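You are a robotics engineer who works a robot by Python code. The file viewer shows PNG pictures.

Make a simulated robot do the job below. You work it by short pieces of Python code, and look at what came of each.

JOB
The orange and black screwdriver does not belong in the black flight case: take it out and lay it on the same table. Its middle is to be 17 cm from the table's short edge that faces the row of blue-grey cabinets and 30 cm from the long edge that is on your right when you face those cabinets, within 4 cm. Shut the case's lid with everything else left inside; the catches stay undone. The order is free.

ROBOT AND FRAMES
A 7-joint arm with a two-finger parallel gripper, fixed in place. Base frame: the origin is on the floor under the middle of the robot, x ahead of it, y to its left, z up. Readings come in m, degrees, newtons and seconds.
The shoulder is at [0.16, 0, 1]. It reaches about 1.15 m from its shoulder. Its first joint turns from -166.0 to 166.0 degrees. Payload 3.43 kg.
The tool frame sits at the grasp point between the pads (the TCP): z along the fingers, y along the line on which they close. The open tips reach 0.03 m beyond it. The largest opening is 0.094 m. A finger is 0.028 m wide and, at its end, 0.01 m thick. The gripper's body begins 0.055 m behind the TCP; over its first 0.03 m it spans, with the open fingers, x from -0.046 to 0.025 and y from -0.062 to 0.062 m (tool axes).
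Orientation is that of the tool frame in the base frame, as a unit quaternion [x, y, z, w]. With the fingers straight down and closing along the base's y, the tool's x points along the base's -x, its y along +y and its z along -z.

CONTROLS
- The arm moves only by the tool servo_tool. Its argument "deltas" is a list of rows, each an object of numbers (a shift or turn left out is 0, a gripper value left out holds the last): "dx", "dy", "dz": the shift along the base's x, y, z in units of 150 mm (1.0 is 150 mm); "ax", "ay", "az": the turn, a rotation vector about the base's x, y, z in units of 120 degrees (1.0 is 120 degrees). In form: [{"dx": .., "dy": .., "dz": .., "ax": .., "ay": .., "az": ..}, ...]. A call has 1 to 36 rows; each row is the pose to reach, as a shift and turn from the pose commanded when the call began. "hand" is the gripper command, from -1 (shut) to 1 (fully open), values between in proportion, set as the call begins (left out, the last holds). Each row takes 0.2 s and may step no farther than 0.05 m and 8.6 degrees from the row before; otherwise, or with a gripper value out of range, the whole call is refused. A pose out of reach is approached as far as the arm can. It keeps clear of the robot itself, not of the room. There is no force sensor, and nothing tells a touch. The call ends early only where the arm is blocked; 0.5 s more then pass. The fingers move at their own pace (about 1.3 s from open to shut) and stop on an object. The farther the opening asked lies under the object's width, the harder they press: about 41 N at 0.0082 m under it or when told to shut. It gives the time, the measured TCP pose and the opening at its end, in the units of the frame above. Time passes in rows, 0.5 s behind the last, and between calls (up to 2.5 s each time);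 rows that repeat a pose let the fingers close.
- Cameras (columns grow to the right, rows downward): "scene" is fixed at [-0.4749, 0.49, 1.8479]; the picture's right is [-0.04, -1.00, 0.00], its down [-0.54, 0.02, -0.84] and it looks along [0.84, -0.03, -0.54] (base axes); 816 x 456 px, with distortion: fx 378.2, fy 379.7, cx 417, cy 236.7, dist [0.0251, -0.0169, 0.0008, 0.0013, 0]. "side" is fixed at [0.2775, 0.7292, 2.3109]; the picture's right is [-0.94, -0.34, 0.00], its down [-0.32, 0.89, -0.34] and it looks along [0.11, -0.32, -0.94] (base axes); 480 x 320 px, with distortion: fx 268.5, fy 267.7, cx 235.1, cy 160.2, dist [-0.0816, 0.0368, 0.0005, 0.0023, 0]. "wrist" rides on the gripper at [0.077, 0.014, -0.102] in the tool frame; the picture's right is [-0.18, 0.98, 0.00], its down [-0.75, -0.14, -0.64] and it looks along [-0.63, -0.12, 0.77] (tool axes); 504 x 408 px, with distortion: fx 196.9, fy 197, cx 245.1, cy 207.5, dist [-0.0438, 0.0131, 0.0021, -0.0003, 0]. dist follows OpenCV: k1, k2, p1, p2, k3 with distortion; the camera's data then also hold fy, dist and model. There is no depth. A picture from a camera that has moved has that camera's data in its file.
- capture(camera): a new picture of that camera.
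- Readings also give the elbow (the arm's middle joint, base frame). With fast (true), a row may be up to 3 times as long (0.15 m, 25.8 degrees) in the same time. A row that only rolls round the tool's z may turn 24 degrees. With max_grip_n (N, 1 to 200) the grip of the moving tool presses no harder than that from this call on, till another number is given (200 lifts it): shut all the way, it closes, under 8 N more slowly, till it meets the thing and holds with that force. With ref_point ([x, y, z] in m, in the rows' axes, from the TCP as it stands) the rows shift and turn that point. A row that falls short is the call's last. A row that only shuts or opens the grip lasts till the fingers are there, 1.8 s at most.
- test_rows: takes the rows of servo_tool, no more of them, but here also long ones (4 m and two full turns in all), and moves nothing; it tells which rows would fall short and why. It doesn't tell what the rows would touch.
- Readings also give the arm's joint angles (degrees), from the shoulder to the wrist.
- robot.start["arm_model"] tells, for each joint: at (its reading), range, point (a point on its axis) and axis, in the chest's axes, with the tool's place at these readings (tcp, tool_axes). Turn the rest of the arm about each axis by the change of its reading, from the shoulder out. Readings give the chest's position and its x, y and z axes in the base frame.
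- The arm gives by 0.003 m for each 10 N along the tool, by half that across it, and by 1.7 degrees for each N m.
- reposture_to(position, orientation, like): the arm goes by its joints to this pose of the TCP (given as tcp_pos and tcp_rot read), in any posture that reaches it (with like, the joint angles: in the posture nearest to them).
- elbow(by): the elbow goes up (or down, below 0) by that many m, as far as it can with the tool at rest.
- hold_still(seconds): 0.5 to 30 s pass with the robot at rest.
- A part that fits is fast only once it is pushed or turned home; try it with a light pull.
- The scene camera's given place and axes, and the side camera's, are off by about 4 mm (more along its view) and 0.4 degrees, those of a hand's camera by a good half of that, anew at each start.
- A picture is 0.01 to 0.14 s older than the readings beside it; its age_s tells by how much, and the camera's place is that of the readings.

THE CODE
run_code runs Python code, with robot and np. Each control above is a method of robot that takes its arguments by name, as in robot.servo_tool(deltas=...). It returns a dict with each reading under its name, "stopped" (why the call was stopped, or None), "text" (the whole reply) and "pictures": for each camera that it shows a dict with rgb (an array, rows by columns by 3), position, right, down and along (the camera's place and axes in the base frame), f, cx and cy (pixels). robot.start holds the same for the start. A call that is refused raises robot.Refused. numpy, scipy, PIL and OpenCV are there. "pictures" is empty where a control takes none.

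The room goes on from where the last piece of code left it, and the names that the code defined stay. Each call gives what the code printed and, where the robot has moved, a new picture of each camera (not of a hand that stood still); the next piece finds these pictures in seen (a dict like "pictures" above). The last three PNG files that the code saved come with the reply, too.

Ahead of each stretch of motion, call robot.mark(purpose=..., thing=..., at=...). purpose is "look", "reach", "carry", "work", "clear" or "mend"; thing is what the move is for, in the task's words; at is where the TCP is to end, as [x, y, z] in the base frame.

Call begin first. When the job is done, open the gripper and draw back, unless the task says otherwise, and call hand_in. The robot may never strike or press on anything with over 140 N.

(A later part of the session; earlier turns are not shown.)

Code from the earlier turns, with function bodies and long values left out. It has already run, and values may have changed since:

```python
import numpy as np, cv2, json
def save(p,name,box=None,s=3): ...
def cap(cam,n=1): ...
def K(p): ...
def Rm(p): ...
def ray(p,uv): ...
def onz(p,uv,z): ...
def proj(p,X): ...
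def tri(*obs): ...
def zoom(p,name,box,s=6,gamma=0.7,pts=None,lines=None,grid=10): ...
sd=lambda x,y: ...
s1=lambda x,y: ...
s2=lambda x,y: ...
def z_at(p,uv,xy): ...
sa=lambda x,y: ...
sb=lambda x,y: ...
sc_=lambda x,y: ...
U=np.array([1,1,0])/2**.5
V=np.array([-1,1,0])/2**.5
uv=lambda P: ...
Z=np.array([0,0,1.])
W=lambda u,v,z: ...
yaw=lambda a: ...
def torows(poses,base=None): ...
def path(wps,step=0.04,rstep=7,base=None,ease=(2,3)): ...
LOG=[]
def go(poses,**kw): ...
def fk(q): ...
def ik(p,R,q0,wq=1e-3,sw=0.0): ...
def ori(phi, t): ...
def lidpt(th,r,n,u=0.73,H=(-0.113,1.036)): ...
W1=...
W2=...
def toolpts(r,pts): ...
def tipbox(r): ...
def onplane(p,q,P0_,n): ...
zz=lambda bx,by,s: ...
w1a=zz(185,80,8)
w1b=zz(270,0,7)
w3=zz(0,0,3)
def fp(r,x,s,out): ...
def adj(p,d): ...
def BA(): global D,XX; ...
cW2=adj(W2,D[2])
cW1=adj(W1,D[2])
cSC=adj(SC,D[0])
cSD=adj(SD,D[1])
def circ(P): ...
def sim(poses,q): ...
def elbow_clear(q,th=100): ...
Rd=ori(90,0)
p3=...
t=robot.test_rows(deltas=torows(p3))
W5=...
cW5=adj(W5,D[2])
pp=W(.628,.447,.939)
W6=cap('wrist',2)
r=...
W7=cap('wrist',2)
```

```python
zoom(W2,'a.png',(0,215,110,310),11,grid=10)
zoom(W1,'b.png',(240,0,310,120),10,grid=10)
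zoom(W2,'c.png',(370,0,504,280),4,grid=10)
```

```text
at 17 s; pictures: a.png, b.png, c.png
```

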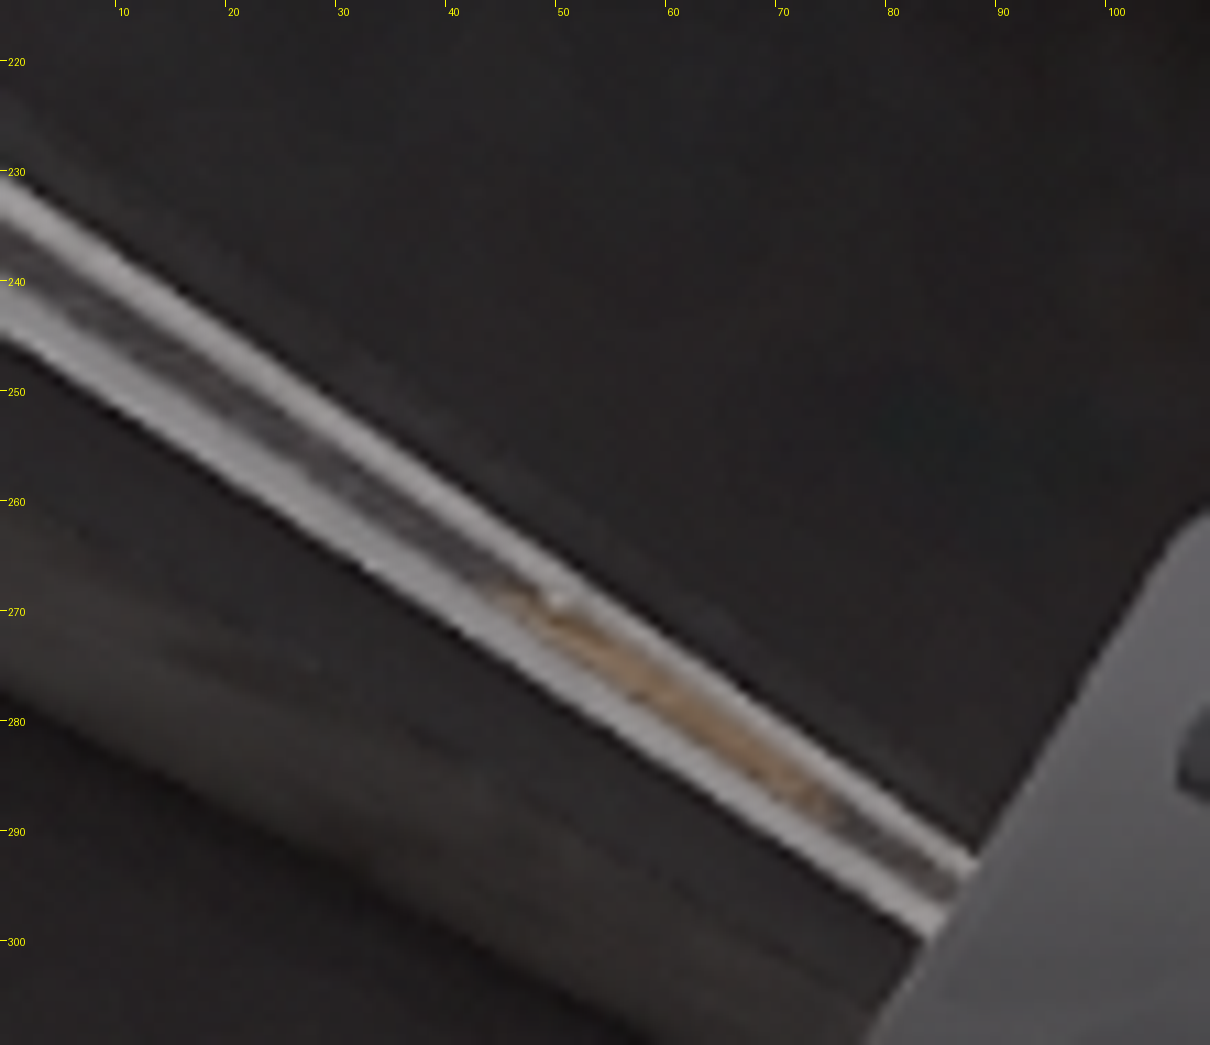

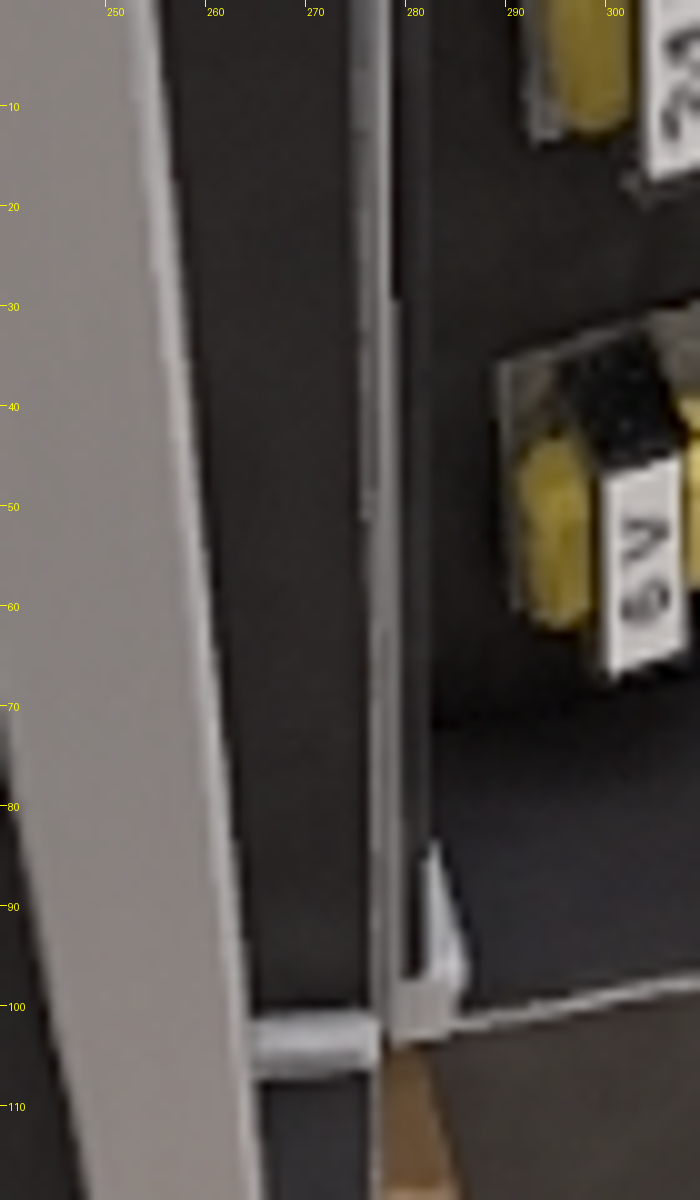

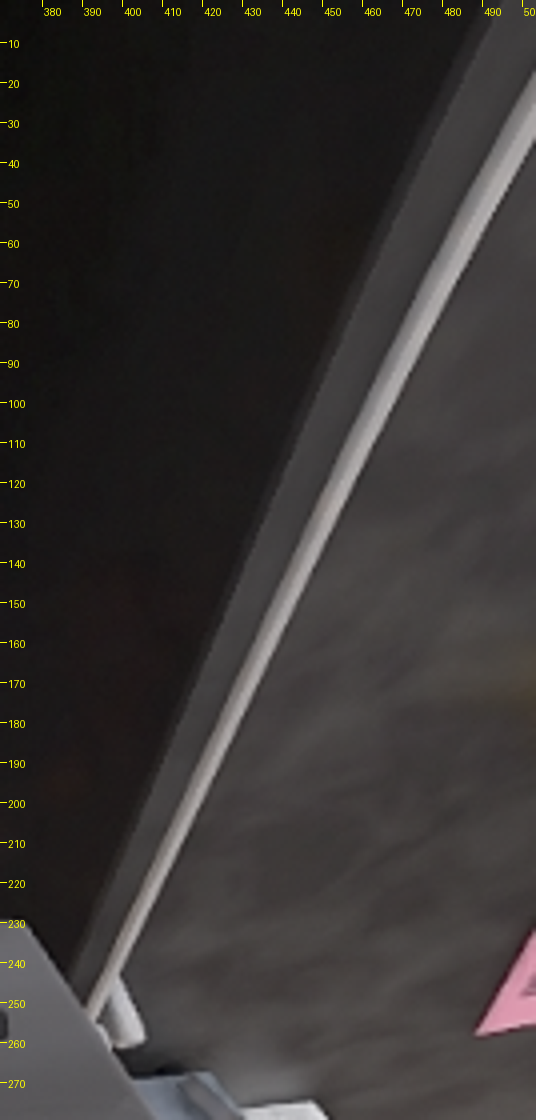

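```python
def line_u(obs):
    A=[];b=[]
    for p,q in obs:
        o,d=ray(p,q); o=uv(o)[1:]; d=uv(d)[1:]; n=np.array([-d[1],d[0]])/np.linalg.norm(d); A.append(n); b.append(n@o)
    A=np.array(A);b=np.array(b); s=np.linalg.lstsq(A,b,rcond=None)[0]; return s,(A@s-b).round(4)
ha=zz(0,215,11); hb=zz(240,0,10); hc=zz(370,0,4)
print('hinge gap',line_u([(cW2,ha(5,250)),(cW2,ha(500,603)),(cW2,ha(930,875)),(cW1,hb(370,20)),(cW1,hb(378,500)),(cW1,hb(386,950)),(cSC,s1(885,186)),(cSD,sd(620,562))]))
print('front rim outer',line_u([(cW2,hc(534,142)),(cW2,hc(320,565)),(cW2,hc(122,968)),(cW1,w1b(1040,450)),(cW1,w1b(1135,295)),(cW1,w1b(1260,100))]))
print('lid rim line',line_u([(cW1,hb(155,5)),(cW1,hb(215,600)),(cW1,w1a(690,800)),(cSC,s2(600,245)),(cSC,s2(900,345))]))
for k in ('tabL','tabR','LLi','LLo','LRi','LRo'): print(k,uv(XX[k]))
H=(-0.1135,1.0405); TH0=100.2
rdir=lambda th:np.cos(np.radians(th))*V+np.sin(np.radians(th))*Z
def tolid(P,th=None):
    th=TH0 if th is None else th
    d=P-W(0,*H); return np.array([P@U,d@rdir(th),d@rdir(th+90)])
for k in ('LLi','LLo','LRi','LRo','tabL','tabR'): print(k,tolid(XX[k]))
for q in [(135,122),(215,122),(368,560),(612,20),(455,20),(45,20),(719,1135),(455,1129)]: print('face',q,tolid(onplane(cW1,w1a(*q),lidpt(TH0,.3635,0,H=H),rdir(TH0))))
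for rr in (.378,.381,.384):
  print(rr,[tolid(onplane(cW1,w1a(*q),lidpt(TH0,rr,0,H=H),rdir(TH0)))[[0,2]] for q in [(110,228),(190,228),(290,645),(352,640)]])
```

```text
hinge gap (array([-0.1128,  1.0416]), array([-0.0007,  0.0006, -0.0008, -0.0006, -0.0003,  0.0002,  0.0007,
        0.0006]))
front rim outer (array([0.2347, 1.058 ]), array([ 0.0002, -0.0003,  0.0001,  0.0008,  0.0002, -0.001 ]))
lid rim line (array([-0.1766,  1.402 ]), array([-0.0002, -0.0005,  0.0007, -0.0008,  0.0008]))
tabL [ 0.7587 -0.2249  1.4044]
tabR [ 0.6884 -0.2252  1.4064]
LLi [ 0.9916 -0.177   1.3981]
LLo [ 0.9893 -0.2477  1.3867]
LRi [ 0.4605 -0.1787  1.4007]
LRo [ 0.4575 -0.2425  1.3913]
LLi [ 0.9916  0.3631 -0.0008]
LLo [0.9893 0.3645 0.0708]
LRi [0.4605 0.366  0.0003]
LRo [0.4575 0.3681 0.0649]
tabL [0.7587 0.3779 0.0452]
tabR [0.6884 0.3799 0.0451]
face (135, 122) [0.6886 0.3635 0.0498]
face (215, 122) [0.6895 0.3635 0.0413]
face (368, 560) [0.7578 0.3635 0.0412]
face (612, 20) [ 0.683   0.3635 -0.0005]
face (455, 20) [0.6815 0.3635 0.0144]
face (45, 20) [0.6769 0.3635 0.0548]
face (719, 1135) [ 0.9902  0.3635 -0.0005]
face (455, 1129) [0.992  0.3635 0.0723]
0.378 [array([0.6897, 0.05  ]), array([0.6906, 0.0418]), array([0.7578, 0.0506]), array([0.7571, 0.0415])]
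0.381 [array([0.6874, 0.0485]), array([0.6882, 0.0404]), array([0.754, 0.049]), array([0.7533, 0.0401])]
0.384 [array([0.6851, 0.0469]), array([0.6859, 0.039 ]), array([0.7501, 0.0474]), array([0.7495, 0.0388])]
at 17 s; pictures: none, as the robot has not moved
```

```python
H=(-0.114,1.040)
def tcp_lid(th,t,rface=.3645,gap=.002,n=.0455,uc=.7235,dr=0):
    c,s=np.cos(np.radians(t)),np.sin(np.radians(t))
    r=rface+gap+.03*c+.014*s+dr
    u=uc-(.03*s-.014*c)-0.006
    return lidpt(th,r,n,u,H=H),ori(th,t)
def approach(t):
    pre=tcp_lid(TH0,t,dr=.04)
    return path([(W(.628,.447,1.0),Rd),(W(.635,.39,1.14),ori(91,t*.2)),(W(.675,.09,1.40),ori(95,t*.75)),(W(.70,-.11,1.485),ori(99,t)),pre],step=.044,ease=(2,3))
for t in (20,25,30):
    pa=approach(t); qs=sim(pa,LOG[-1]['joint angles'])
    print('t',t,len(pa),'max q6',max(q[5] for q in qs).round(0),'clear',np.min([elbow_clear(q) for q in qs],0))
    ths=np.linspace(TH0,0,21); arc=[tcp_lid(th,t) for th in ths]; qa=sim(arc,qs[-1])
    for th,q in list(zip(ths,qa))[::4]: print('  ',round(th),q.round(0),uv(fk(q)[0][3]),elbow_clear(q,th))
    print(robot.test_rows(deltas=torows(pa[::3]+arc))['text'])
print(np.array([uv(p) for p,_ in pa]))
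```

```text
t 20 25 max q6 91.0 clear [0.133 0.146 0.116 0.118]
   100 [-18.  11.  15.  67.  11.  84. -10.] [ 0.2384 -0.1664  1.4809] [0.169 0.167 0.115 0.108]
   80 [-35.  10.  20.  67. -16.  85.   6.] [ 0.2363 -0.1209  1.4842] [0.168 0.167 0.111 0.103]
   60 [-53.  15.  24.  68. -41.  93.  21.] [ 0.2764 -0.073   1.4704] [0.152 0.151 0.093 0.087]
   40 [-69.  25.  23.  69. -60. 104.  30.] [0.3331 0.0001 1.4338] [0.139 0.136 0.083 0.077]
   20 [-79.  37.  19.  71. -73. 113.  35.] [0.3817 0.084  1.3718] [0.121 0.114 0.081 0.066]
   0 [-85.  50.  14.  74. -81. 119.  38.] [0.4196 0.1568 1.2868] [0.108 0.093 0.077 0.055]
every row is in reach
t 25 25 max q6 84.0 clear [0.136 0.149 0.131 0.125]
   100 [-19.   8.  12.  72.  14.  78. -12.] [ 0.2175 -0.1555  1.4869] [0.191 0.189 0.127 0.111]
   80 [-35.   7.  19.  71. -15.  79.   6.] [ 0.2121 -0.1176  1.4898] [0.193 0.191 0.126 0.108]
   60 [-52.  12.  24.  72. -42.  87.  22.] [ 0.2547 -0.0784  1.4778] [0.175 0.173 0.106 0.092]
   40 [-67.  23.  25.  74. -62.  99.  32.] [ 0.3181 -0.0102  1.4436] [0.158 0.153 0.093 0.079]
   20 [-78.  35.  21.  75. -75. 109.  36.] [0.3726 0.0736 1.3835] [0.137 0.127 0.089 0.067]
   0 [-84.  48.  15.  78. -84. 116.  39.] [0.4143 0.1486 1.2998] [0.12  0.103 0.085 0.055]
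every row is in reach
t 30 25 max q6 78.0 clear [0.138 0.15  0.143 0.13 ]
   100 [-20.   6.   9.  76.  16.  72. -14.] [ 0.1975 -0.1454  1.4915] [0.213 0.208 0.139 0.112]
   80 [-35.   4.  17.  76. -14.  72.   6.] [ 0.1889 -0.1143  1.4939] [0.216 0.213 0.14  0.111]
   60 [-51.  10.  25.  76. -43.  81.  23.] [ 0.2332 -0.0832  1.484 ] [0.197 0.195 0.119 0.094]
   40 [-66.  21.  26.  78. -64.  95.  33.] [ 0.3033 -0.0205  1.4524] [0.177 0.169 0.103 0.08 ]
   20 [-77.  33.  23.  80. -78. 105.  38.] [0.364  0.0625 1.3943] [0.151 0.138 0.096 0.066]
   0 [-84.  47.  17.  82. -87. 114.  40.] [0.4097 0.1395 1.312 ] [0.132 0.112 0.093 0.054]
every row is in reach
[[ 0.628   0.447   0.9533]
 [ 0.628   0.447   0.982 ]
 [ 0.6283  0.4444  1.0249]
 [ 0.6299  0.4311  1.0657]
 [ 0.6323  0.4116  1.1039]
 [ 0.6351  0.3895  1.1408]
 [ 0.6382  0.3652  1.1762]
 [ 0.6418  0.3379  1.2092]
 [ 0.6458  0.3083  1.2401]
 [ 0.65    0.2768  1.2692]
 [ 0.6545  0.244   1.2966]
 [ 0.6591  0.21    1.3226]
 [ 0.6638  0.175   1.3472]
 [ 0.6686  0.1392  1.3705]
 [ 0.6734  0.1026  1.3927]
 [ 0.6781  0.0657  1.4143]
 [ 0.6828  0.0289  1.4361]
 [ 0.6876 -0.0087  1.4564]
 [ 0.6924 -0.048   1.4733]
 [ 0.6975 -0.0894  1.4836]
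 [ 0.7026 -0.132   1.4845]
 [ 0.7076 -0.1745  1.4803]
 [ 0.7112 -0.2059  1.4739]
 [ 0.7135 -0.2265  1.4679]
 [ 0.7146 -0.2366  1.4645]]
at 17 s; pictures: scene, wrist, side
```

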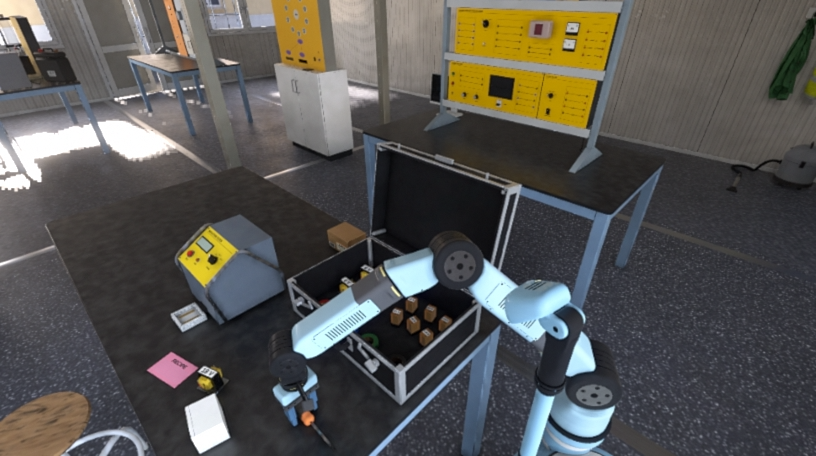

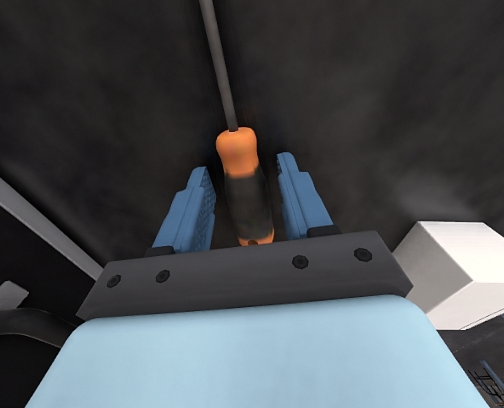

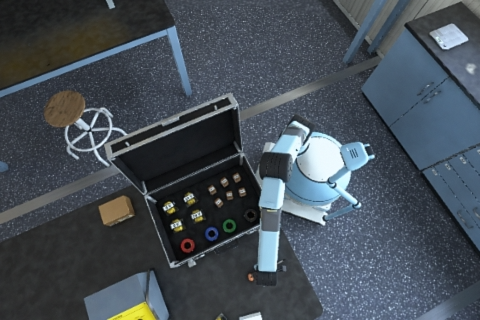

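```python
T=30
pa=approach(T)
print(robot.test_rows(deltas=torows(pa))['text'])
robot.mark(purpose='reach',thing="the case's lid",at=[float(x) for x in tcp_lid(TH0,T)[0]])
r=go(pa)
W8=cap('wrist',4); SC8=cap('scene',6); SD8=cap('side',6)
def tabbox(th,r0=.3645,r1=.379,n0=.041,n1=.05,u0=.689,u1=.758):
    L=[[lidpt(th,r,n,u,H=H) for u,n in [(u0,n0),(u1,n0),(u1,n1),(u0,n1),(u0,n0)]] for r in (r0,r1)]
    L+=[[lidpt(th,r0,n,u,H=H) for u in np.linspace(.6,.99,12)] for n in (0,.071)]
    return L
cW8=adj(W8,D[2])
zoom(W8,'a.png',(150,40,350,250),6,grid=10,lines=[proj(cW8,l) for l in tabbox(TH0)])
zoom(SC8,'b.png',(415,110,495,180),14,grid=5,lines=[proj(cSC,l) for l in tabbox(TH0)+tipbox(r)])
zoom(SC8,'c.png',(240,370,400,456),8,grid=10)
```

```text
every row is in reach
t 22.6 stopped None uvz [ 0.7139 -0.2387  1.4679] err [-0.0007 -0.0021  0.0034] rerr [-0.25  0.12  0.37] w 0.0495 
 q [-20.4, 7.5, 8.7, 67.7, 15.8, 78.4, -13.3] elbow uvz [ 0.2134 -0.1527  1.4902]
at 23 s; pictures: scene, wrist, side, a.png, b.png, c.png
```

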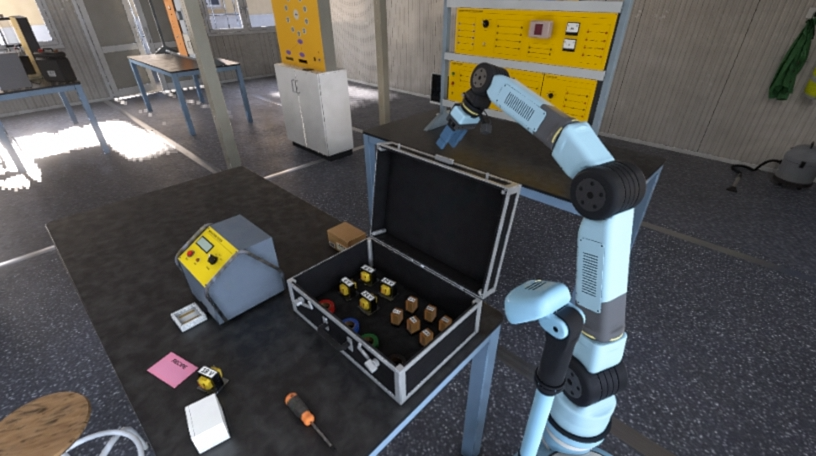

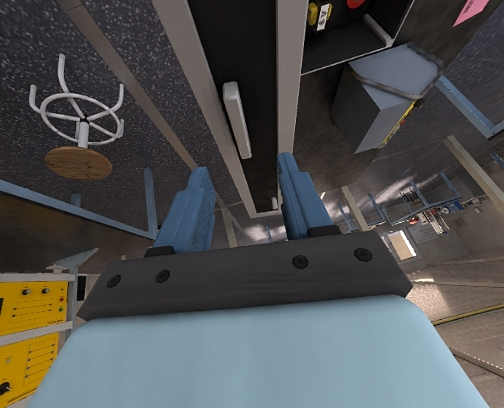

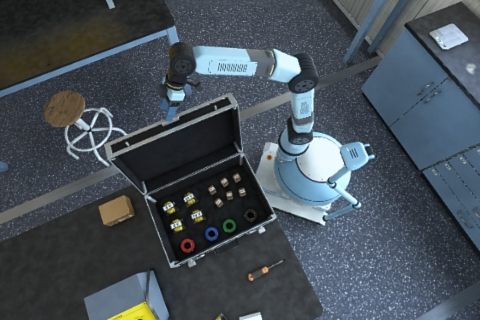

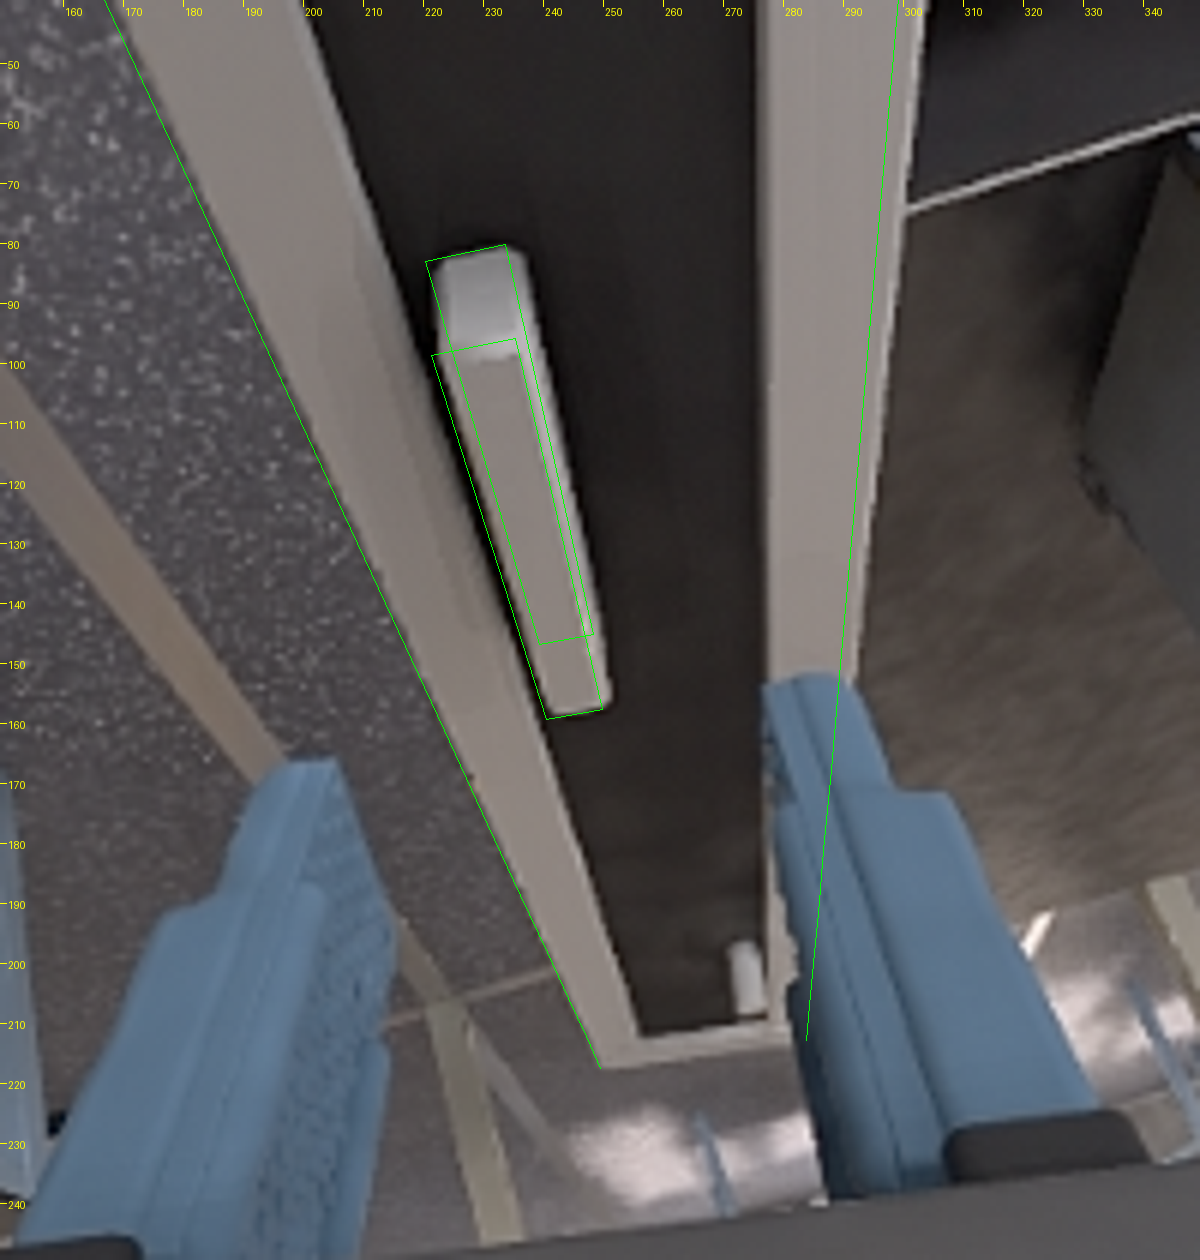

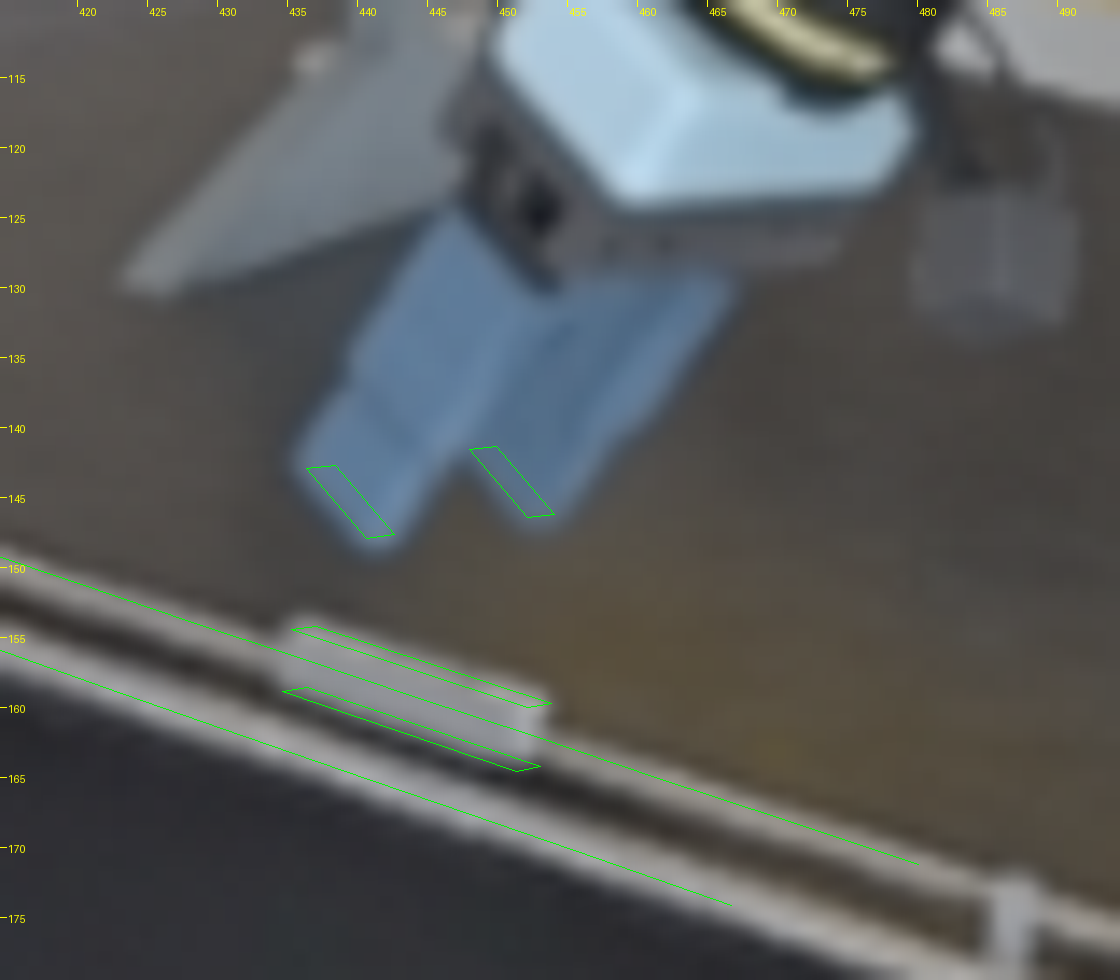

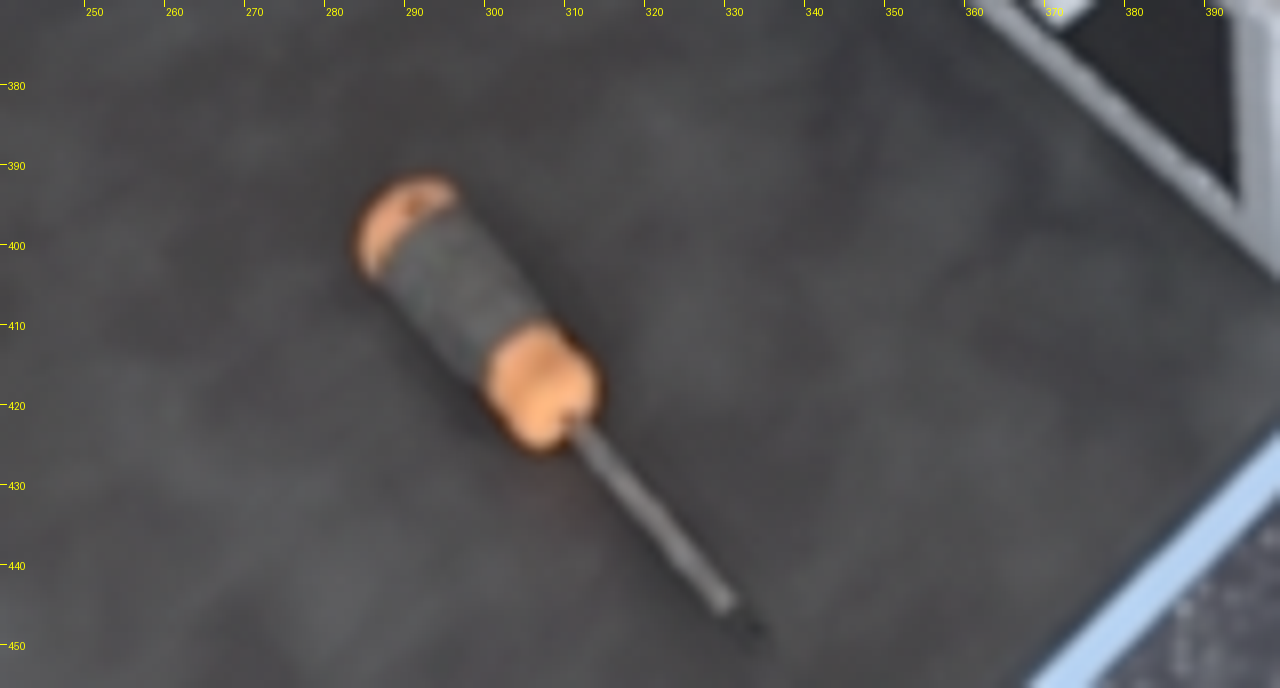

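```python
c8=zz(240,370,8)
bt=uv(onz(cSC,c8(385,208),0.921)); tp=uv(onz(cSC,c8(765,635),0.912)); print('butt',bt,'tip',tp,'middle from edges',(bt+tp)[0]/2-0.428,0.747-(bt+tp)[1]/2)
NT=.044
g=tcp_lid(TH0,T,n=NT)
robot.mark(purpose='reach',thing="the case's lid",at=[float(x) for x in g[0]])
r=go(path([g],step=.014,ease=(1,3)),hand=-0.42)
W9=cap('wrist',3); SC9=cap('scene',4)
if r['stopped'] is None and np.linalg.norm(np.array(r['tcp_pos'])-g[0])<0.006:
    r=go([g],hand=-1,max_grip_n=30)
W10=cap('wrist',3); SC10=cap('scene',4)
zoom(W9,'a.png',(170,90,330,250),7,grid=10)
zoom(W10,'b.png',(170,90,330,250),7,grid=10)
zoom(SC10,'c.png',(415,120,495,180),14,grid=5)
```

```text
butt [0.6944 0.4489 0.921 ] tip [0.4886 0.4453 0.912 ] middle from edges 0.16348215392734305 0.2998991983938465
t 24.7 stopped None uvz [ 0.7143 -0.229   1.4288] err [-0.0003 -0.0009  0.0034] rerr [-0.17  0.27 -0.23] w 0.0276 
 q [-20.6, 5.6, 9.1, 75.3, 16.0, 72.8, -13.7] elbow uvz [ 0.1954 -0.1441  1.4936]
t 25.9 stopped None uvz [ 0.714  -0.2307  1.4269] err [-0.0007 -0.0027  0.0015] rerr [-0.26  0.29  0.14] w 0.0102 
 q [-20.5, 5.6, 9.0, 75.4, 16.2, 72.8, -14.2] elbow uvz [ 0.1954 -0.1441  1.4936]
at 26 s; pictures: scene, wrist, side, a.png, b.png, c.png
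```

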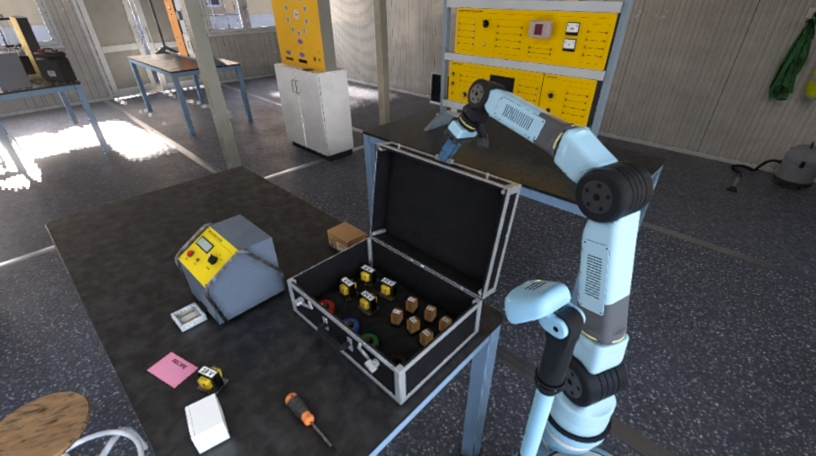

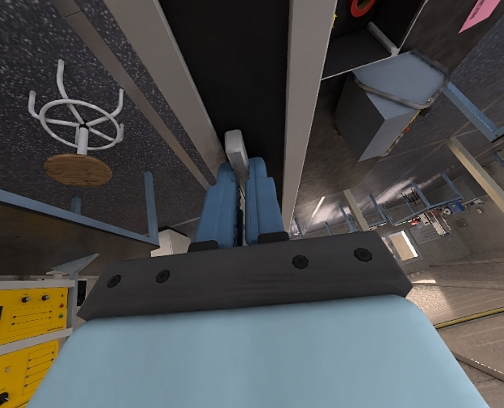

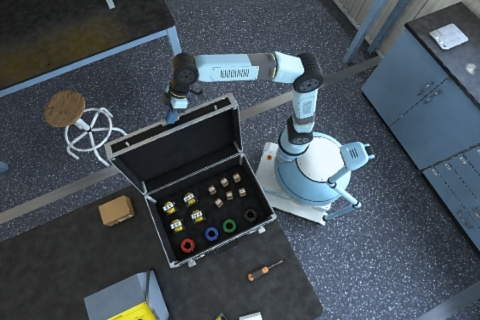

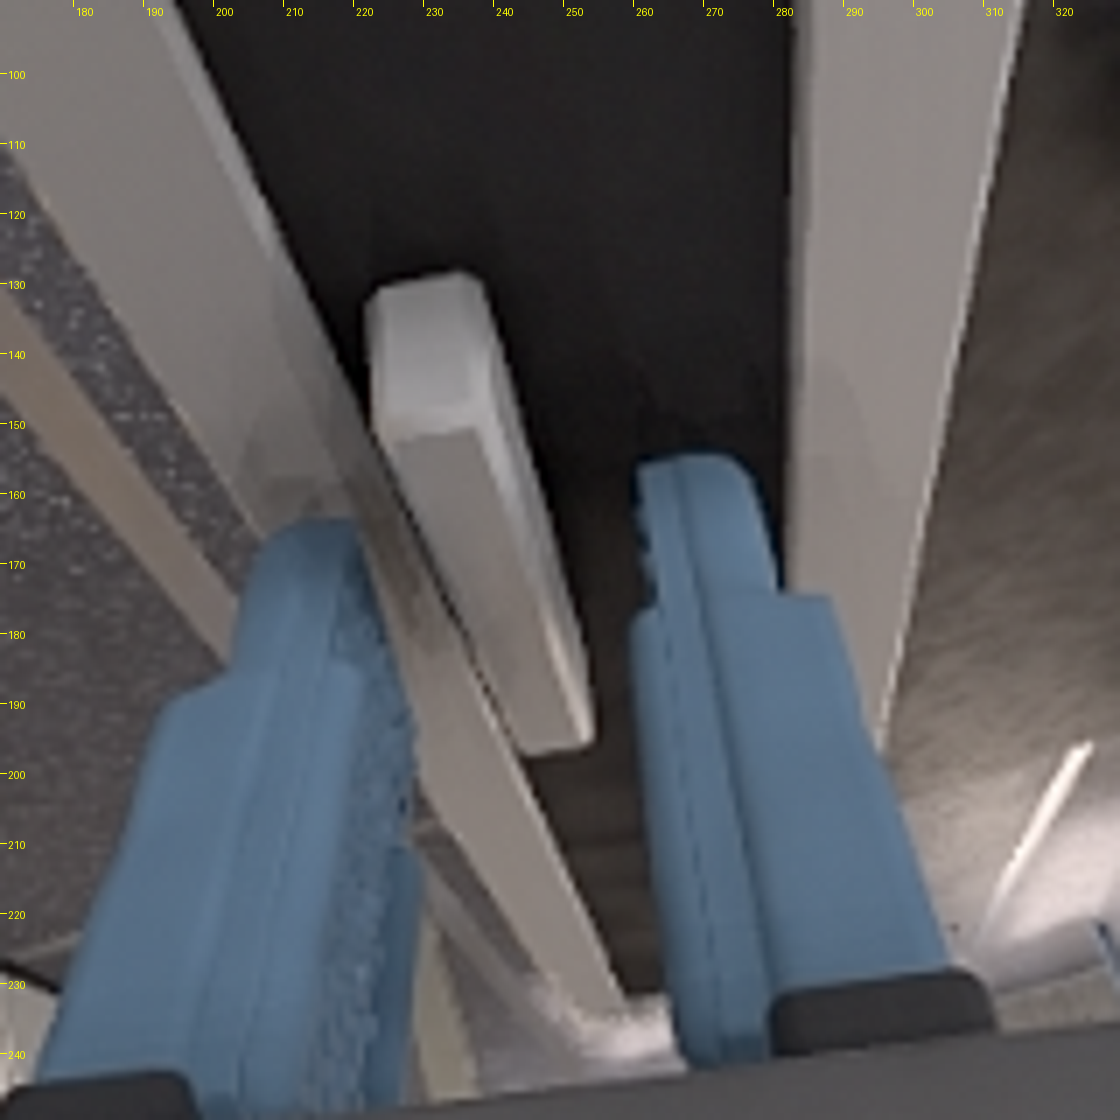

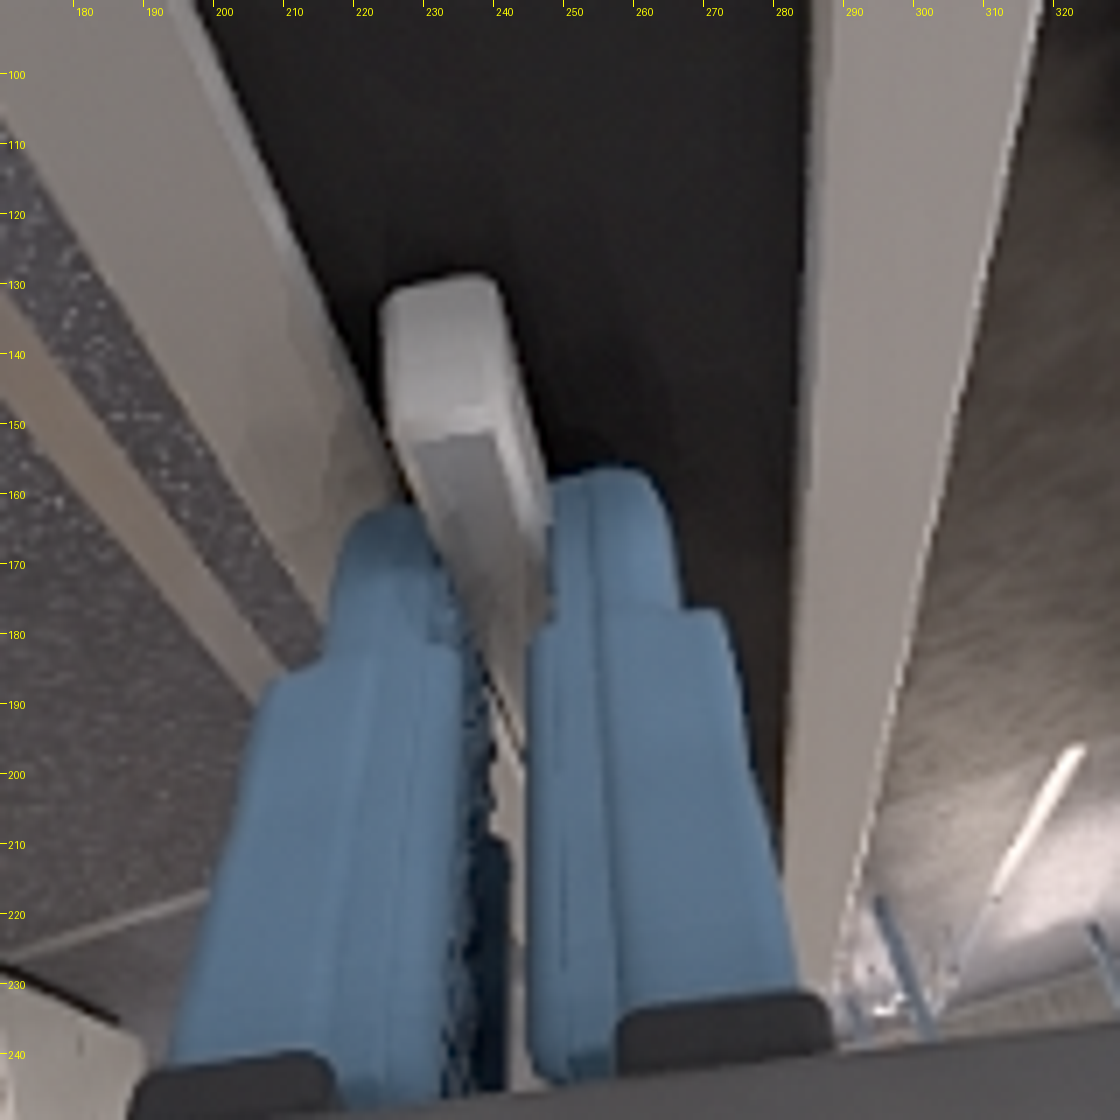

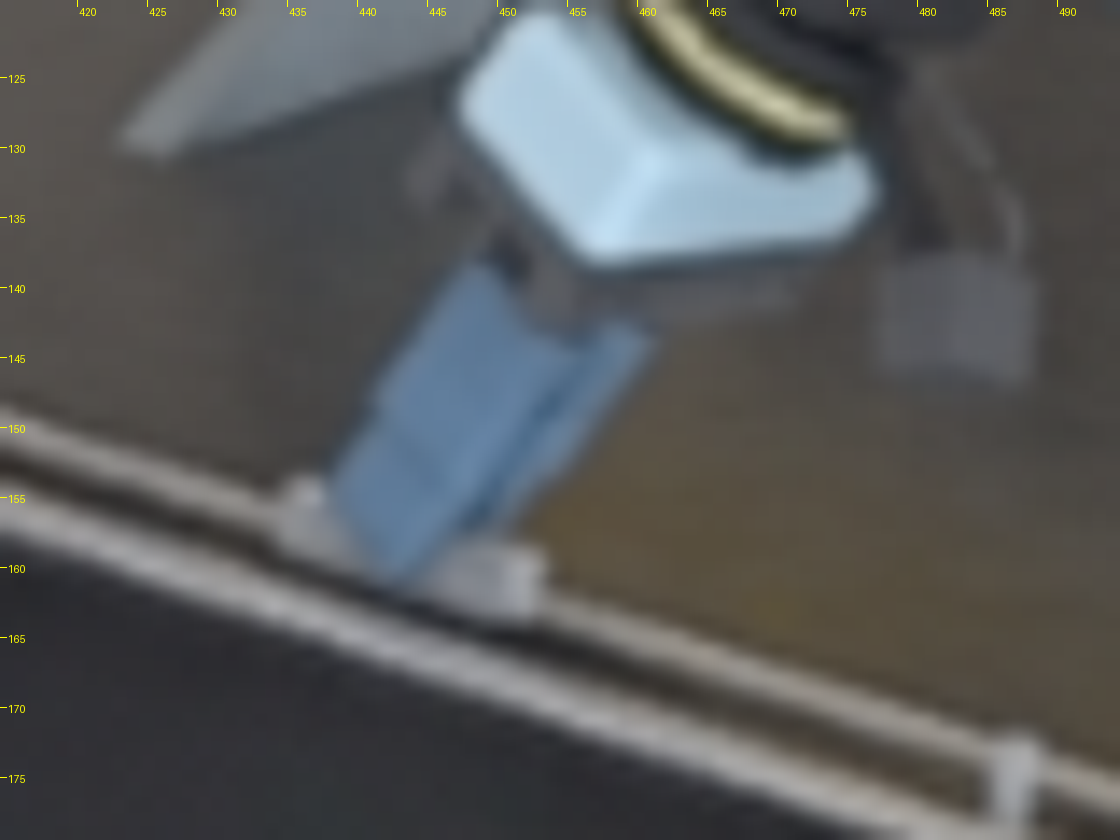

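```python
def arc(a,b,step=4.2,ease=(2,2)):
    n=1
    while True:
        w=np.array([min(1,(i+1)/(ease[0]+1),(n-i)/(ease[1]+1)) for i in range(n)])
        if w.sum()*step>=abs(a-b): break
        n+=1
    return [tcp_lid(th,T,n=NT) for th in a+(b-a)*np.cumsum(w)/w.sum()]
a1=arc(TH0,55,ease=(2,1))
robot.mark(purpose='work',thing="the case's lid",at=[float(x) for x in tcp_lid(0,T,n=NT)[0]])
r=go(a1)
W11=cap('wrist',3); SC11=cap('scene',4); SD11=cap('side',4)
def lidlines(th):
    L=[[lidpt(th,rr,n,u,H=H) for rr,u in [(0.003,.457),(.3645,.457),(.3645,.991),(0.003,.991)]] for n in (0,.071)]
    return L+[[W(u,v,1.039) for u,v in [(.457,-.111),(.457,.251),(.991,.251),(.991,-.111)]]]
zoom(W11,'a.png',(170,90,330,250),7,grid=10)
zoom(SC11,'b.png',(260,120,540,420),4,grid=20,lines=[proj(cSC,l) for l in lidlines(55)])
```

```text
t 28.9 stopped None uvz [0.7133 0.0805 1.3959] err [-0.0013  0.0014  0.0034] rerr [-0.21 -0.22  0.05] w 0.0101 
 q [-55.5, 12.2, 25.7, 76.2, -49.7, 85.2, 26.5] elbow uvz [ 0.2495 -0.0675  1.4798]
at 29 s; pictures: scene, wrist, side, a.png, b.png
```

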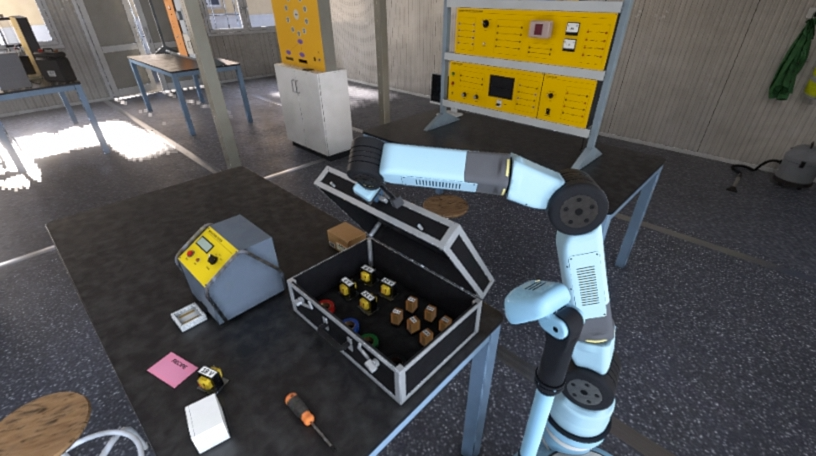

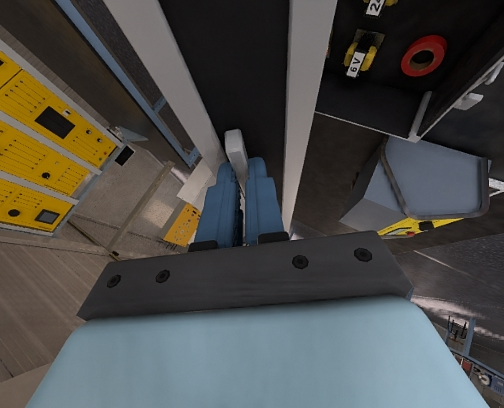

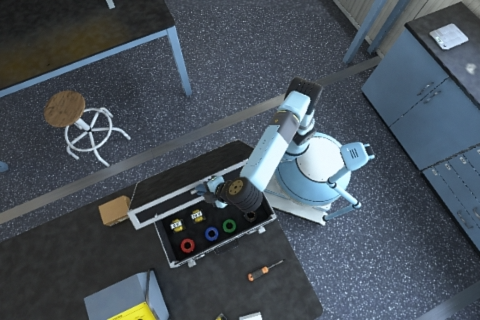

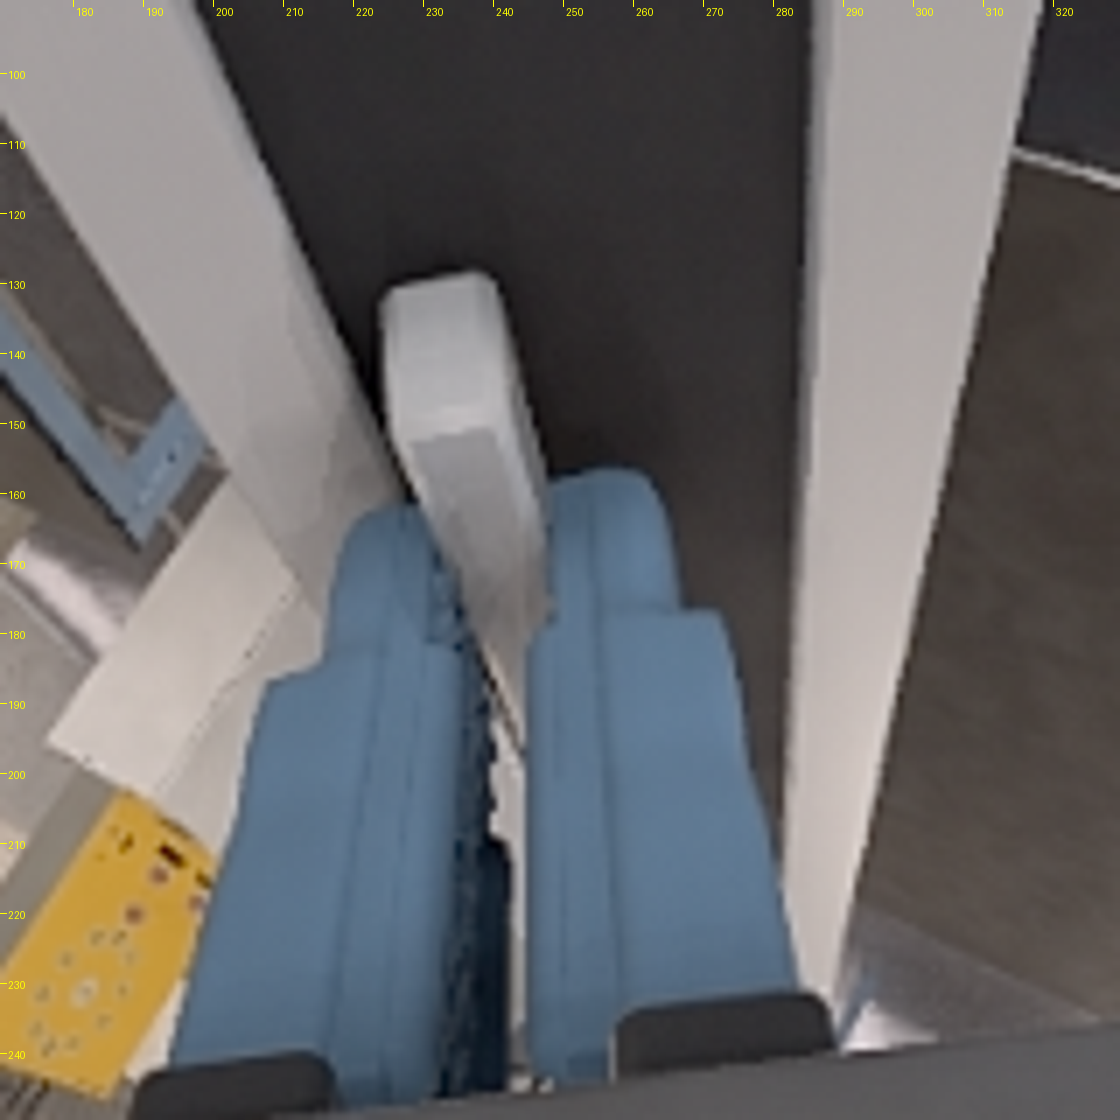

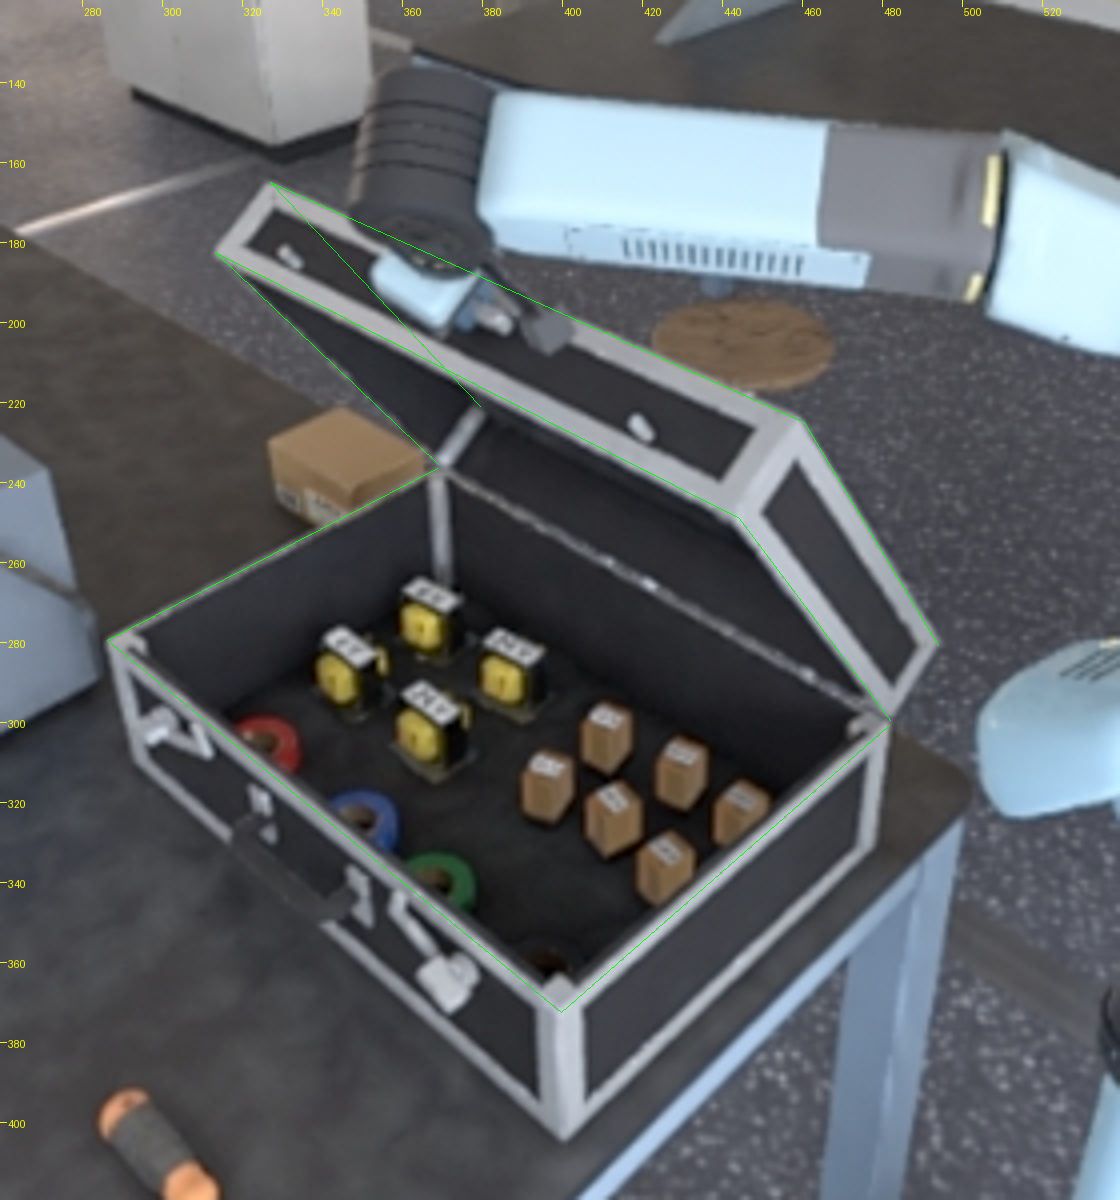

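```python
a2=arc(55,-0.2,ease=(1,5))
t=robot.test_rows(deltas=torows(a2)); print(len(a2),t['text'])
if 'every row' in t['text']:
    robot.mark(purpose='work',thing="the case's lid",at=[float(x) for x in a2[-1][0]])
    r=go(a2)
    W12=cap('wrist',3); SC12=cap('scene',4); SD12=cap('side',4)
    zoom(W12,'a.png',(130,0,450,260),4,grid=20)
    zoom(SC12,'b.png',(260,200,520,420),5,grid=20)
```

```text
17 every row is in reach
t 32.5 stopped None uvz [0.7132 0.2874 1.0898] err [-0.0014  0.0017  0.0072] rerr [-0.18 -0.1   0.34] w 0.0101 
 q [-96.9, 45.1, -4.2, 81.9, -76.5, 103.2, 37.8] elbow uvz [0.3515 0.1834 1.3243]
at 32 s; pictures: scene, wrist, side, a.png, b.png
```

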